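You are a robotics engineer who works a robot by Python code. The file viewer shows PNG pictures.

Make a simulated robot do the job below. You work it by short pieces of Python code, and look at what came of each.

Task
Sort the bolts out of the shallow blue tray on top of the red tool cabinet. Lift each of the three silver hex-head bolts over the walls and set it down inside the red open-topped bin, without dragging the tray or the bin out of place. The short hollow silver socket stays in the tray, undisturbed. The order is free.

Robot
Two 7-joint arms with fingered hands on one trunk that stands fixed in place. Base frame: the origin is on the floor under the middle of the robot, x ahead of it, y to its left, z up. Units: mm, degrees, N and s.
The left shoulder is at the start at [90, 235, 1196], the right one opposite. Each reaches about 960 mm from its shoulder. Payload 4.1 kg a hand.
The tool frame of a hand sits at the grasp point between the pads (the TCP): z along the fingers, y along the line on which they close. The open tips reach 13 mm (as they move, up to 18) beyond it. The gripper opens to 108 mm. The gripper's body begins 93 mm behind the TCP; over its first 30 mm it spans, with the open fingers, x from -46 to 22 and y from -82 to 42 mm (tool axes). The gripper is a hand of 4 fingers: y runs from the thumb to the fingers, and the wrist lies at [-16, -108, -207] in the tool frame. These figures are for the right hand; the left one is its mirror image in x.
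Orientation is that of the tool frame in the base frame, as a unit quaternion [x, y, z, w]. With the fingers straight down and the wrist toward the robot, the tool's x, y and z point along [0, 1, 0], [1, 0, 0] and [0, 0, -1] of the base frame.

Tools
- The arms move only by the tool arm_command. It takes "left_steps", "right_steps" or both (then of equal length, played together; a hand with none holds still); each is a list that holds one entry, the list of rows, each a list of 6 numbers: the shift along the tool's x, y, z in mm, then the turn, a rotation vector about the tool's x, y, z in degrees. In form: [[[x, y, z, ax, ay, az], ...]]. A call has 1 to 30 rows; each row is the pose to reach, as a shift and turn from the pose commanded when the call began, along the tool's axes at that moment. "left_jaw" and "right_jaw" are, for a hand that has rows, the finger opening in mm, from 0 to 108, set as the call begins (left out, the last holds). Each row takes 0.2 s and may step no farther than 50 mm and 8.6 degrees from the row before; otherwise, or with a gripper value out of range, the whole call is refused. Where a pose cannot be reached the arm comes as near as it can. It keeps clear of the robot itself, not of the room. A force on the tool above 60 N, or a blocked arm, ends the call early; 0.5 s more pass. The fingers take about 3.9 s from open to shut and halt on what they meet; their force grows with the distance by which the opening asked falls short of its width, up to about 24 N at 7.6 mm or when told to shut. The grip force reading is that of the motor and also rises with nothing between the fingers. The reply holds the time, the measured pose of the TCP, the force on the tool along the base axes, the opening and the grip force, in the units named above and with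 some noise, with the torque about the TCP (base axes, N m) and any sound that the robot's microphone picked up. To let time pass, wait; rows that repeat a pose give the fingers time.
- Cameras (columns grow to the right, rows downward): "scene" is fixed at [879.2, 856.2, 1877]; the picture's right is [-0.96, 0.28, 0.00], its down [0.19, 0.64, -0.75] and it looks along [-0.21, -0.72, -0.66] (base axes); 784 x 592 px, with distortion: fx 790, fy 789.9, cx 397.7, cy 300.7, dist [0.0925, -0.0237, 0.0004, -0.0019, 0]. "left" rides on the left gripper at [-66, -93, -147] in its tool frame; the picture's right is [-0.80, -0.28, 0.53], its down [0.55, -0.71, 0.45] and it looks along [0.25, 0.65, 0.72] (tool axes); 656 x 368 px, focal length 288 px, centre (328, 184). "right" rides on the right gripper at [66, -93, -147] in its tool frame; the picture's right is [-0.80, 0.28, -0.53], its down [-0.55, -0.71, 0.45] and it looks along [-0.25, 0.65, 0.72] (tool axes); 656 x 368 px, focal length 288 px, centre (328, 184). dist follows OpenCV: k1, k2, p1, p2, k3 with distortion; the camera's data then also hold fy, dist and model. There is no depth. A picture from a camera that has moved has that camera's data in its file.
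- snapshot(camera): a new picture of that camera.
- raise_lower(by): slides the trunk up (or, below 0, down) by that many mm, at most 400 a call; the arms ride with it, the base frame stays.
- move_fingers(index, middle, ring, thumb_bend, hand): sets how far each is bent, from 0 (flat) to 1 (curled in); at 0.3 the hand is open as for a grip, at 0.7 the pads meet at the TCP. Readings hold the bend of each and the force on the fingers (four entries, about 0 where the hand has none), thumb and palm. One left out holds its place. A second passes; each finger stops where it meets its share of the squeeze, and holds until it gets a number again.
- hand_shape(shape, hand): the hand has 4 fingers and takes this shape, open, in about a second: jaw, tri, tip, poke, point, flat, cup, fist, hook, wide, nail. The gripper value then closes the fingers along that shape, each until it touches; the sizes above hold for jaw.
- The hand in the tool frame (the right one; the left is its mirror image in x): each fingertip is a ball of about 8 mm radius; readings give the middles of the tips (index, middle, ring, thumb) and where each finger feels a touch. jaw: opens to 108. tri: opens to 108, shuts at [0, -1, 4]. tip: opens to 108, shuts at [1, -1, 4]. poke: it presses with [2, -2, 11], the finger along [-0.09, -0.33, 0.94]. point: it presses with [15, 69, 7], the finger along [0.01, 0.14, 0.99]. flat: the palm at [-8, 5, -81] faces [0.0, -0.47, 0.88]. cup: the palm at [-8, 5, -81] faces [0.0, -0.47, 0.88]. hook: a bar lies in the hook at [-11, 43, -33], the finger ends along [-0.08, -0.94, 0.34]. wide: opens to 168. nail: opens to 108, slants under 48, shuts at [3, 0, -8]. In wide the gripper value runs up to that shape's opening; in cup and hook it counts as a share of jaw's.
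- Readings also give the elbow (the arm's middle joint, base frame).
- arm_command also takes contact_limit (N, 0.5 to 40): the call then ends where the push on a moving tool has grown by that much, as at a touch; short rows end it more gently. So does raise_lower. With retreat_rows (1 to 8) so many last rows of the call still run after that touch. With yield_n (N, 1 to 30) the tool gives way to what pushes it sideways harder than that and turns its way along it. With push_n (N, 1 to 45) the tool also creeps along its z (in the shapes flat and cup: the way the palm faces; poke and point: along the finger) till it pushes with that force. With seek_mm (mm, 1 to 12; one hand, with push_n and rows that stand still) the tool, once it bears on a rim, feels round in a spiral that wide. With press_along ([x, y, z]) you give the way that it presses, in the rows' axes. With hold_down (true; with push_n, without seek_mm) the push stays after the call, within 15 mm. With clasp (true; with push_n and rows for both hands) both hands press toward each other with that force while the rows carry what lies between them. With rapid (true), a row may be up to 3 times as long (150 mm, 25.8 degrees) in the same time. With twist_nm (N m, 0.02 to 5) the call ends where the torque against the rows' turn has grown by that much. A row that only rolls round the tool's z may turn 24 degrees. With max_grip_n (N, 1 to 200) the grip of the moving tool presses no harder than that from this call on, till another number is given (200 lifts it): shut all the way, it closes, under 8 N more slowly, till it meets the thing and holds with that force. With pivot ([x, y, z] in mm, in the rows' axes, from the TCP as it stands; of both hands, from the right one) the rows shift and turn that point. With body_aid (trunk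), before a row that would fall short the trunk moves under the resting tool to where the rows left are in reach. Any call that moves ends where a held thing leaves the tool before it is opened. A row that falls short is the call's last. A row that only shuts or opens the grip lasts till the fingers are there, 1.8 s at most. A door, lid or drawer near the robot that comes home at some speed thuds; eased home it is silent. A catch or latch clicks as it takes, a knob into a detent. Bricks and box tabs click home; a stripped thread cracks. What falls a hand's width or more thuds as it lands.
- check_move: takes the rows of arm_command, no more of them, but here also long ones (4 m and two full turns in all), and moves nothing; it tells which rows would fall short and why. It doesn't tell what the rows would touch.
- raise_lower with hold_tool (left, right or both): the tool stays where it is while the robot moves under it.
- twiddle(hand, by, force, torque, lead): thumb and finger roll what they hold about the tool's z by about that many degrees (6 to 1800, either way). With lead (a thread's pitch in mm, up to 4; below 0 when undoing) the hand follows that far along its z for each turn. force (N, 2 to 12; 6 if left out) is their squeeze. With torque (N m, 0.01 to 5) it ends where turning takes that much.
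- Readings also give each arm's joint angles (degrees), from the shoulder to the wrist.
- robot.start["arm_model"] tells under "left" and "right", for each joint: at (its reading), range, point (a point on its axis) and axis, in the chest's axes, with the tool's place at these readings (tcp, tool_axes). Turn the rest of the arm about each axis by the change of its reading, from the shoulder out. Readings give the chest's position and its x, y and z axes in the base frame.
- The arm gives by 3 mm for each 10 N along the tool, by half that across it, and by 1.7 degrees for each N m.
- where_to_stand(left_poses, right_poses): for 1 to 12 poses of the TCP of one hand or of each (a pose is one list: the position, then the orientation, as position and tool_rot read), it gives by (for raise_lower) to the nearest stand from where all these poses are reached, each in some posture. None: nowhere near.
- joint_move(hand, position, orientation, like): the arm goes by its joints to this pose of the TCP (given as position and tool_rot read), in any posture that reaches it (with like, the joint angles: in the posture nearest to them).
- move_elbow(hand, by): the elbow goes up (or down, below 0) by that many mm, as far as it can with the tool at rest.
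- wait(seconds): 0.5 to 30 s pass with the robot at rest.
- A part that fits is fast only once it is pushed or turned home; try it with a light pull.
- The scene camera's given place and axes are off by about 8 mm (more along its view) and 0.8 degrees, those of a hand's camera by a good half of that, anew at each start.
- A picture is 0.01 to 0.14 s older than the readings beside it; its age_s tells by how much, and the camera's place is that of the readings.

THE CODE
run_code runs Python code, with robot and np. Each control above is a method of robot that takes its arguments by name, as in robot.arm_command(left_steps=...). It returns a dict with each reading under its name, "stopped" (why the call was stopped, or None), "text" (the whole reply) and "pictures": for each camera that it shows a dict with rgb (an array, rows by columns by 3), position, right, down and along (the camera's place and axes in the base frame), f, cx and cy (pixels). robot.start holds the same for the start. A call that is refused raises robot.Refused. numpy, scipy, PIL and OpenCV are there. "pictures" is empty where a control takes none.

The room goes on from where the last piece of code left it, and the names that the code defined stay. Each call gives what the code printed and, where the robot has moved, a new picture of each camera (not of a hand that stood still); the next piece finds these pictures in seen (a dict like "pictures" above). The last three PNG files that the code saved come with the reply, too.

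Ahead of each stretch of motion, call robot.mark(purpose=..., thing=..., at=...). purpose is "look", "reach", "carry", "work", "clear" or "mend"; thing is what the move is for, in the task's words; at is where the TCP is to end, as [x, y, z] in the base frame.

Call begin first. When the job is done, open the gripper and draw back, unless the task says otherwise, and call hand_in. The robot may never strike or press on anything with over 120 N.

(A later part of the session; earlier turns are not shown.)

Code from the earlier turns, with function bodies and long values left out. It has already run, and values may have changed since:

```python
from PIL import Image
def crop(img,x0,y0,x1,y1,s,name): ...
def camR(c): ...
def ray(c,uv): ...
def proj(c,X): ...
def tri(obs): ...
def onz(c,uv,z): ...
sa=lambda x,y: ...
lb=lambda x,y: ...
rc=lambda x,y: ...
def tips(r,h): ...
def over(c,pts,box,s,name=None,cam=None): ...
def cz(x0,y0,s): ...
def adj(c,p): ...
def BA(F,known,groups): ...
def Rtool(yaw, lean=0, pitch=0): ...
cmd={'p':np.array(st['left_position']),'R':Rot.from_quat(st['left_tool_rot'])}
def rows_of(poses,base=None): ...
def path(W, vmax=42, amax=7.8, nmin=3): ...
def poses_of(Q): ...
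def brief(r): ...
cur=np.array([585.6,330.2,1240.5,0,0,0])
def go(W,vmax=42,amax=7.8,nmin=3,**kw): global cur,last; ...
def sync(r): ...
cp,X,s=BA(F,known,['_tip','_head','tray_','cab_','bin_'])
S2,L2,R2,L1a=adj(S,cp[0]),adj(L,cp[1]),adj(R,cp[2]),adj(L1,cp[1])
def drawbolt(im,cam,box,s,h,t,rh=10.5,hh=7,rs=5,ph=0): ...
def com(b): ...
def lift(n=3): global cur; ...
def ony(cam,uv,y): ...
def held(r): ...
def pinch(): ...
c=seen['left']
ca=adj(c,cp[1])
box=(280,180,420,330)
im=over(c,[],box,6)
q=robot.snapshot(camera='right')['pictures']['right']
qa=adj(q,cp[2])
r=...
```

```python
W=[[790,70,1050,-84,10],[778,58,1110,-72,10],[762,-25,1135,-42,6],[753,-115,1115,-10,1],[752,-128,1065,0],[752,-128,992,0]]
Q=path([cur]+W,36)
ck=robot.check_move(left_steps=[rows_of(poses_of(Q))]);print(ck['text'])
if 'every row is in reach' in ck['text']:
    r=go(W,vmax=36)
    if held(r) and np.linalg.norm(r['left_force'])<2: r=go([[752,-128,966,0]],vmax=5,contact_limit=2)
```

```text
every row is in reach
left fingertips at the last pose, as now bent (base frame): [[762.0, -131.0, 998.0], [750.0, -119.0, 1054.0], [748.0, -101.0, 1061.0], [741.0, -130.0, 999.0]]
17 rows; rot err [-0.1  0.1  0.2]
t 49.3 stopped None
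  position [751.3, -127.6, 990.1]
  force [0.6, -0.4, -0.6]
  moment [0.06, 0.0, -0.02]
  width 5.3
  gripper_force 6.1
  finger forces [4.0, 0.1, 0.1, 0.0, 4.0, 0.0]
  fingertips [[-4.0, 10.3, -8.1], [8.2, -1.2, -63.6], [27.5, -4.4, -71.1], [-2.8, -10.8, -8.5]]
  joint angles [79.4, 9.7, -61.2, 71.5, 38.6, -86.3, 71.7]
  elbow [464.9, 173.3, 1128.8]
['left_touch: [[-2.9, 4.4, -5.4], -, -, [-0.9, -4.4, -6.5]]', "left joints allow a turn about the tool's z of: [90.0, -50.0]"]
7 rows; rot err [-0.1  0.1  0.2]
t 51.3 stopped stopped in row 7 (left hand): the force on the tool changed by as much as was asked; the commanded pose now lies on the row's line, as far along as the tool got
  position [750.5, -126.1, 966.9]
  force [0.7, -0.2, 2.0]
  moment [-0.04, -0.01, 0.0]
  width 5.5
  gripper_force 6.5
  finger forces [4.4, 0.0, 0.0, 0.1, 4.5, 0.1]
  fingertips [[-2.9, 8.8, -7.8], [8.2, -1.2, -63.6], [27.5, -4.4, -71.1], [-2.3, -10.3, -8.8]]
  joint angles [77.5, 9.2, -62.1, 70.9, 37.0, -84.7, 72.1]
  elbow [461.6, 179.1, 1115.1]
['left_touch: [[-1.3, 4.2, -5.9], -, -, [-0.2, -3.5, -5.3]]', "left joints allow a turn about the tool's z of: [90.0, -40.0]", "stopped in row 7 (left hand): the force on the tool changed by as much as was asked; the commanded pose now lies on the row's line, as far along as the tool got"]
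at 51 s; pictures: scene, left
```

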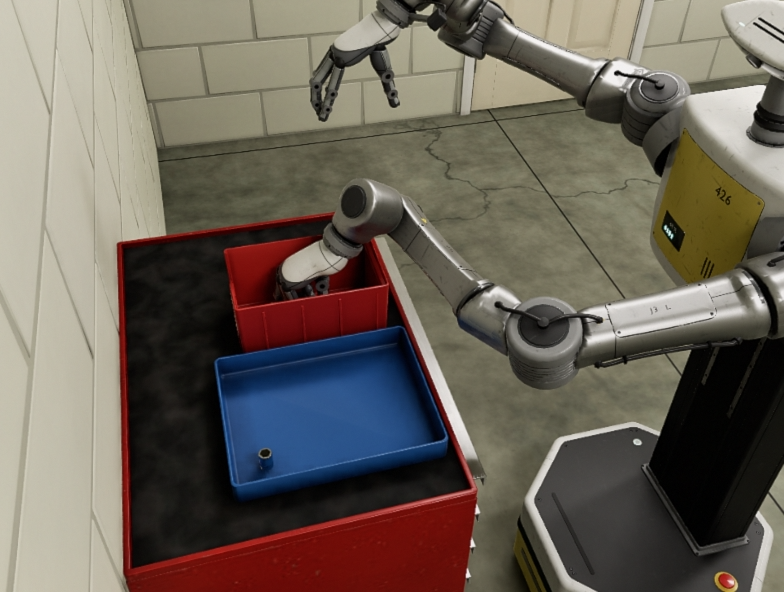

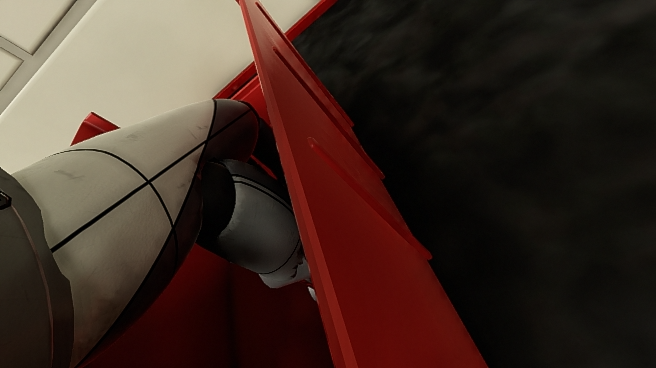

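```python
robot.mark(purpose='clear',thing='third silver hex-head bolt',at=[610,200,1230])
cur[:2]=[752,-128];cmd['p'][:2]=[752,-128]
r=robot.arm_command(left_steps=[[[0,0,-1,0,0,0]]],left_jaw=21);brief(r)
cur[2]+=1;cmd['p'][2]+=1
if max(r['left_finger forces'])<1:
    r=go([[752,-127,1060,0],[748,-115,1125,0]])
    if r['stopped'] is None: r=go([[715,-30,1185,0],[610,200,1230,0]],left_jaw=108)
q=robot.snapshot(camera='right')['pictures']['right'];qa=adj(q,cp[2])
over(q,[X['bin_far_right'],X['bin_near_right'],X['bin_far_left']],(0,0,280,260),4,'b.png',cam=qa)
q=robot.snapshot(camera='scene')['pictures']['scene']
over(q,[X[k] for k in X if k.startswith(('bin','tray','sock'))],(200,210,460,510),4,'a.png',cam=S2);
```

```text
t 51.9 stopped None
  position [752.6, -126.9, 968.6]
  force [-0.3, -0.9, 0.2]
  moment [0.03, -0.02, -0.04]
  width 7.1
  gripper_force 0.0
  finger forces [0.4, 0.0, 0.0, 0.0, 0.3, 0.1]
  fingertips [[-2.3, 11.8, -7.6], [8.2, -1.2, -63.6], [27.5, -4.4, -71.1], [-2.1, -11.5, -9.1]]
  joint angles [77.6, 9.1, -62.1, 70.7, 37.1, -84.7, 72.1]
  elbow [461.6, 173.3, 1115.6]
['left_touch: [[-2.8, 4.1, -5.4], -, -, [-3.4, -4.2, -6.0]]', "left joints allow a turn about the tool's z of: [90.0, -40.0]"]
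6 rows; rot err [0.1 0.1 0.2]
t 54.0 stopped None
  position [748.9, -116.3, 1126.8]
  force [0.2, 0.4, 0.4]
  moment [0.01, 0.02, -0.04]
  width 21.2
  gripper_force 0.1
  finger forces [0.1, 0.1, 0.0, 0.0, 0.0, 0.0]
  fingertips [[-2.2, 17.3, -7.2], [9.4, -4.1, -51.3], [26.7, -7.8, -59.5], [-1.1, -18.6, -8.6]]
  joint angles [89.8, 12.3, -53.7, 71.2, 46.2, -94.7, 67.0]
  elbow [472.1, 171.4, 1207.3]
["left joints allow a turn about the tool's z of: [90.0, -40.0]"]
11 rows; rot err [-0.2  0.   0.2]
t 56.6 stopped None
  position [609.5, 199.9, 1229.9]
  force [-0.9, 0.7, -0.3]
  moment [-0.02, -0.03, 0.0]
  width 101.5
  gripper_force 0.1
  finger forces [0.1, 0.0, 0.0, 0.0, 0.1, 0.1]
  fingertips [[0.6, 61.0, 2.8], [9.4, -4.1, -51.3], [26.7, -7.8, -59.5], [6.8, -60.2, 2.4]]
  joint angles [86.0, 66.2, -47.1, 121.2, 77.6, -98.0, 70.8]
  elbow [360.9, 493.6, 1289.4]
["left joints allow a turn about the tool's z of: [150.0, -150.0]"]
at 58 s; pictures: scene, left, b.png, a.png
```

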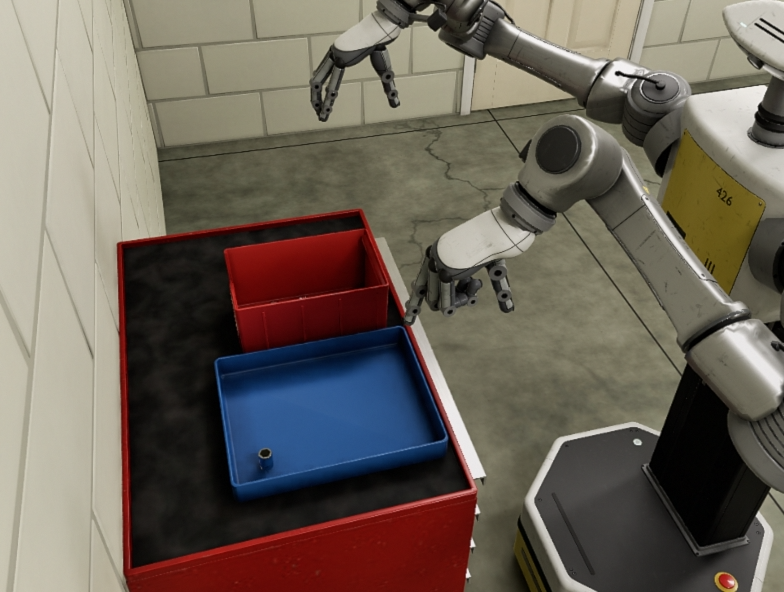

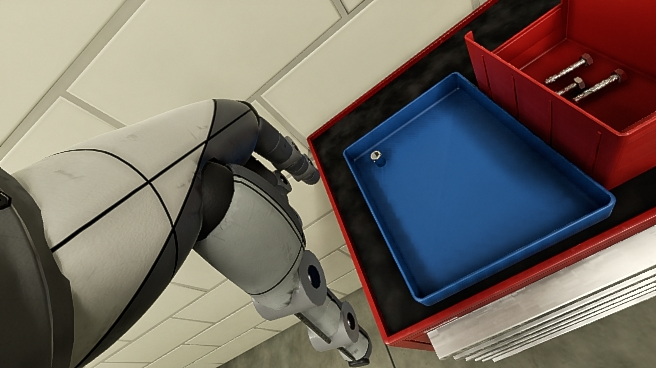

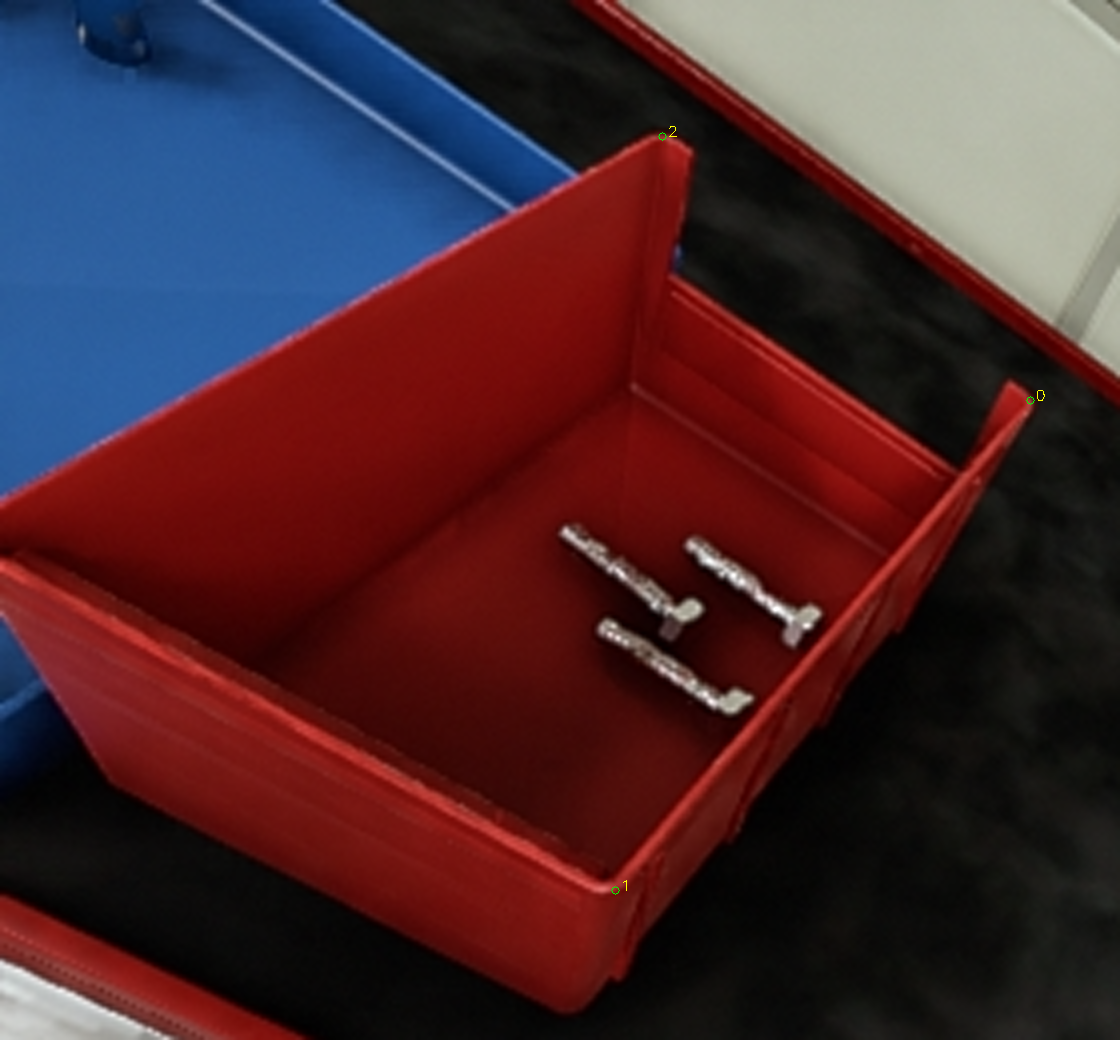

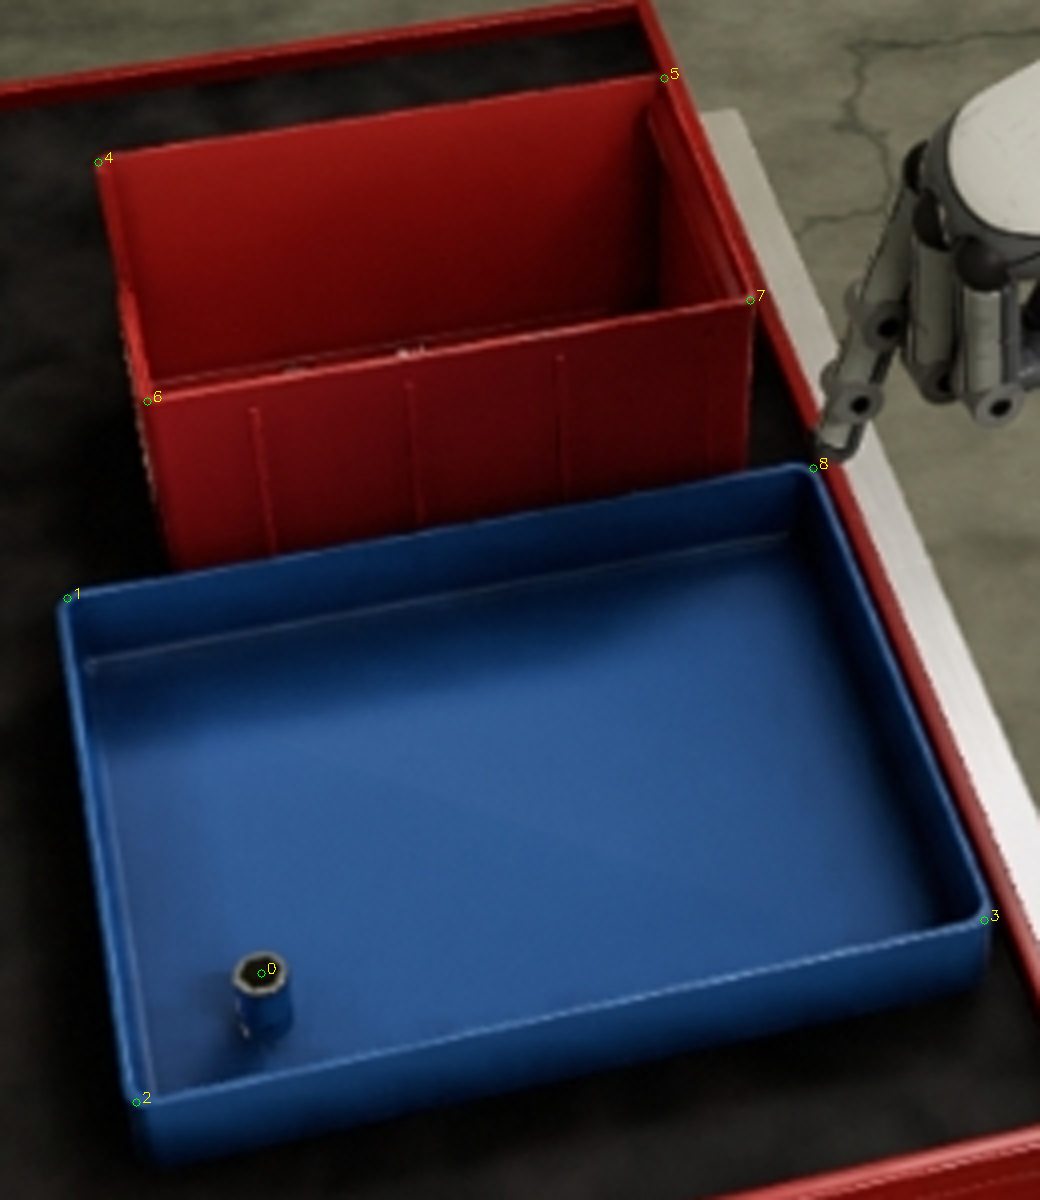

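Request:
hand_in()

```text
Handed in.
```

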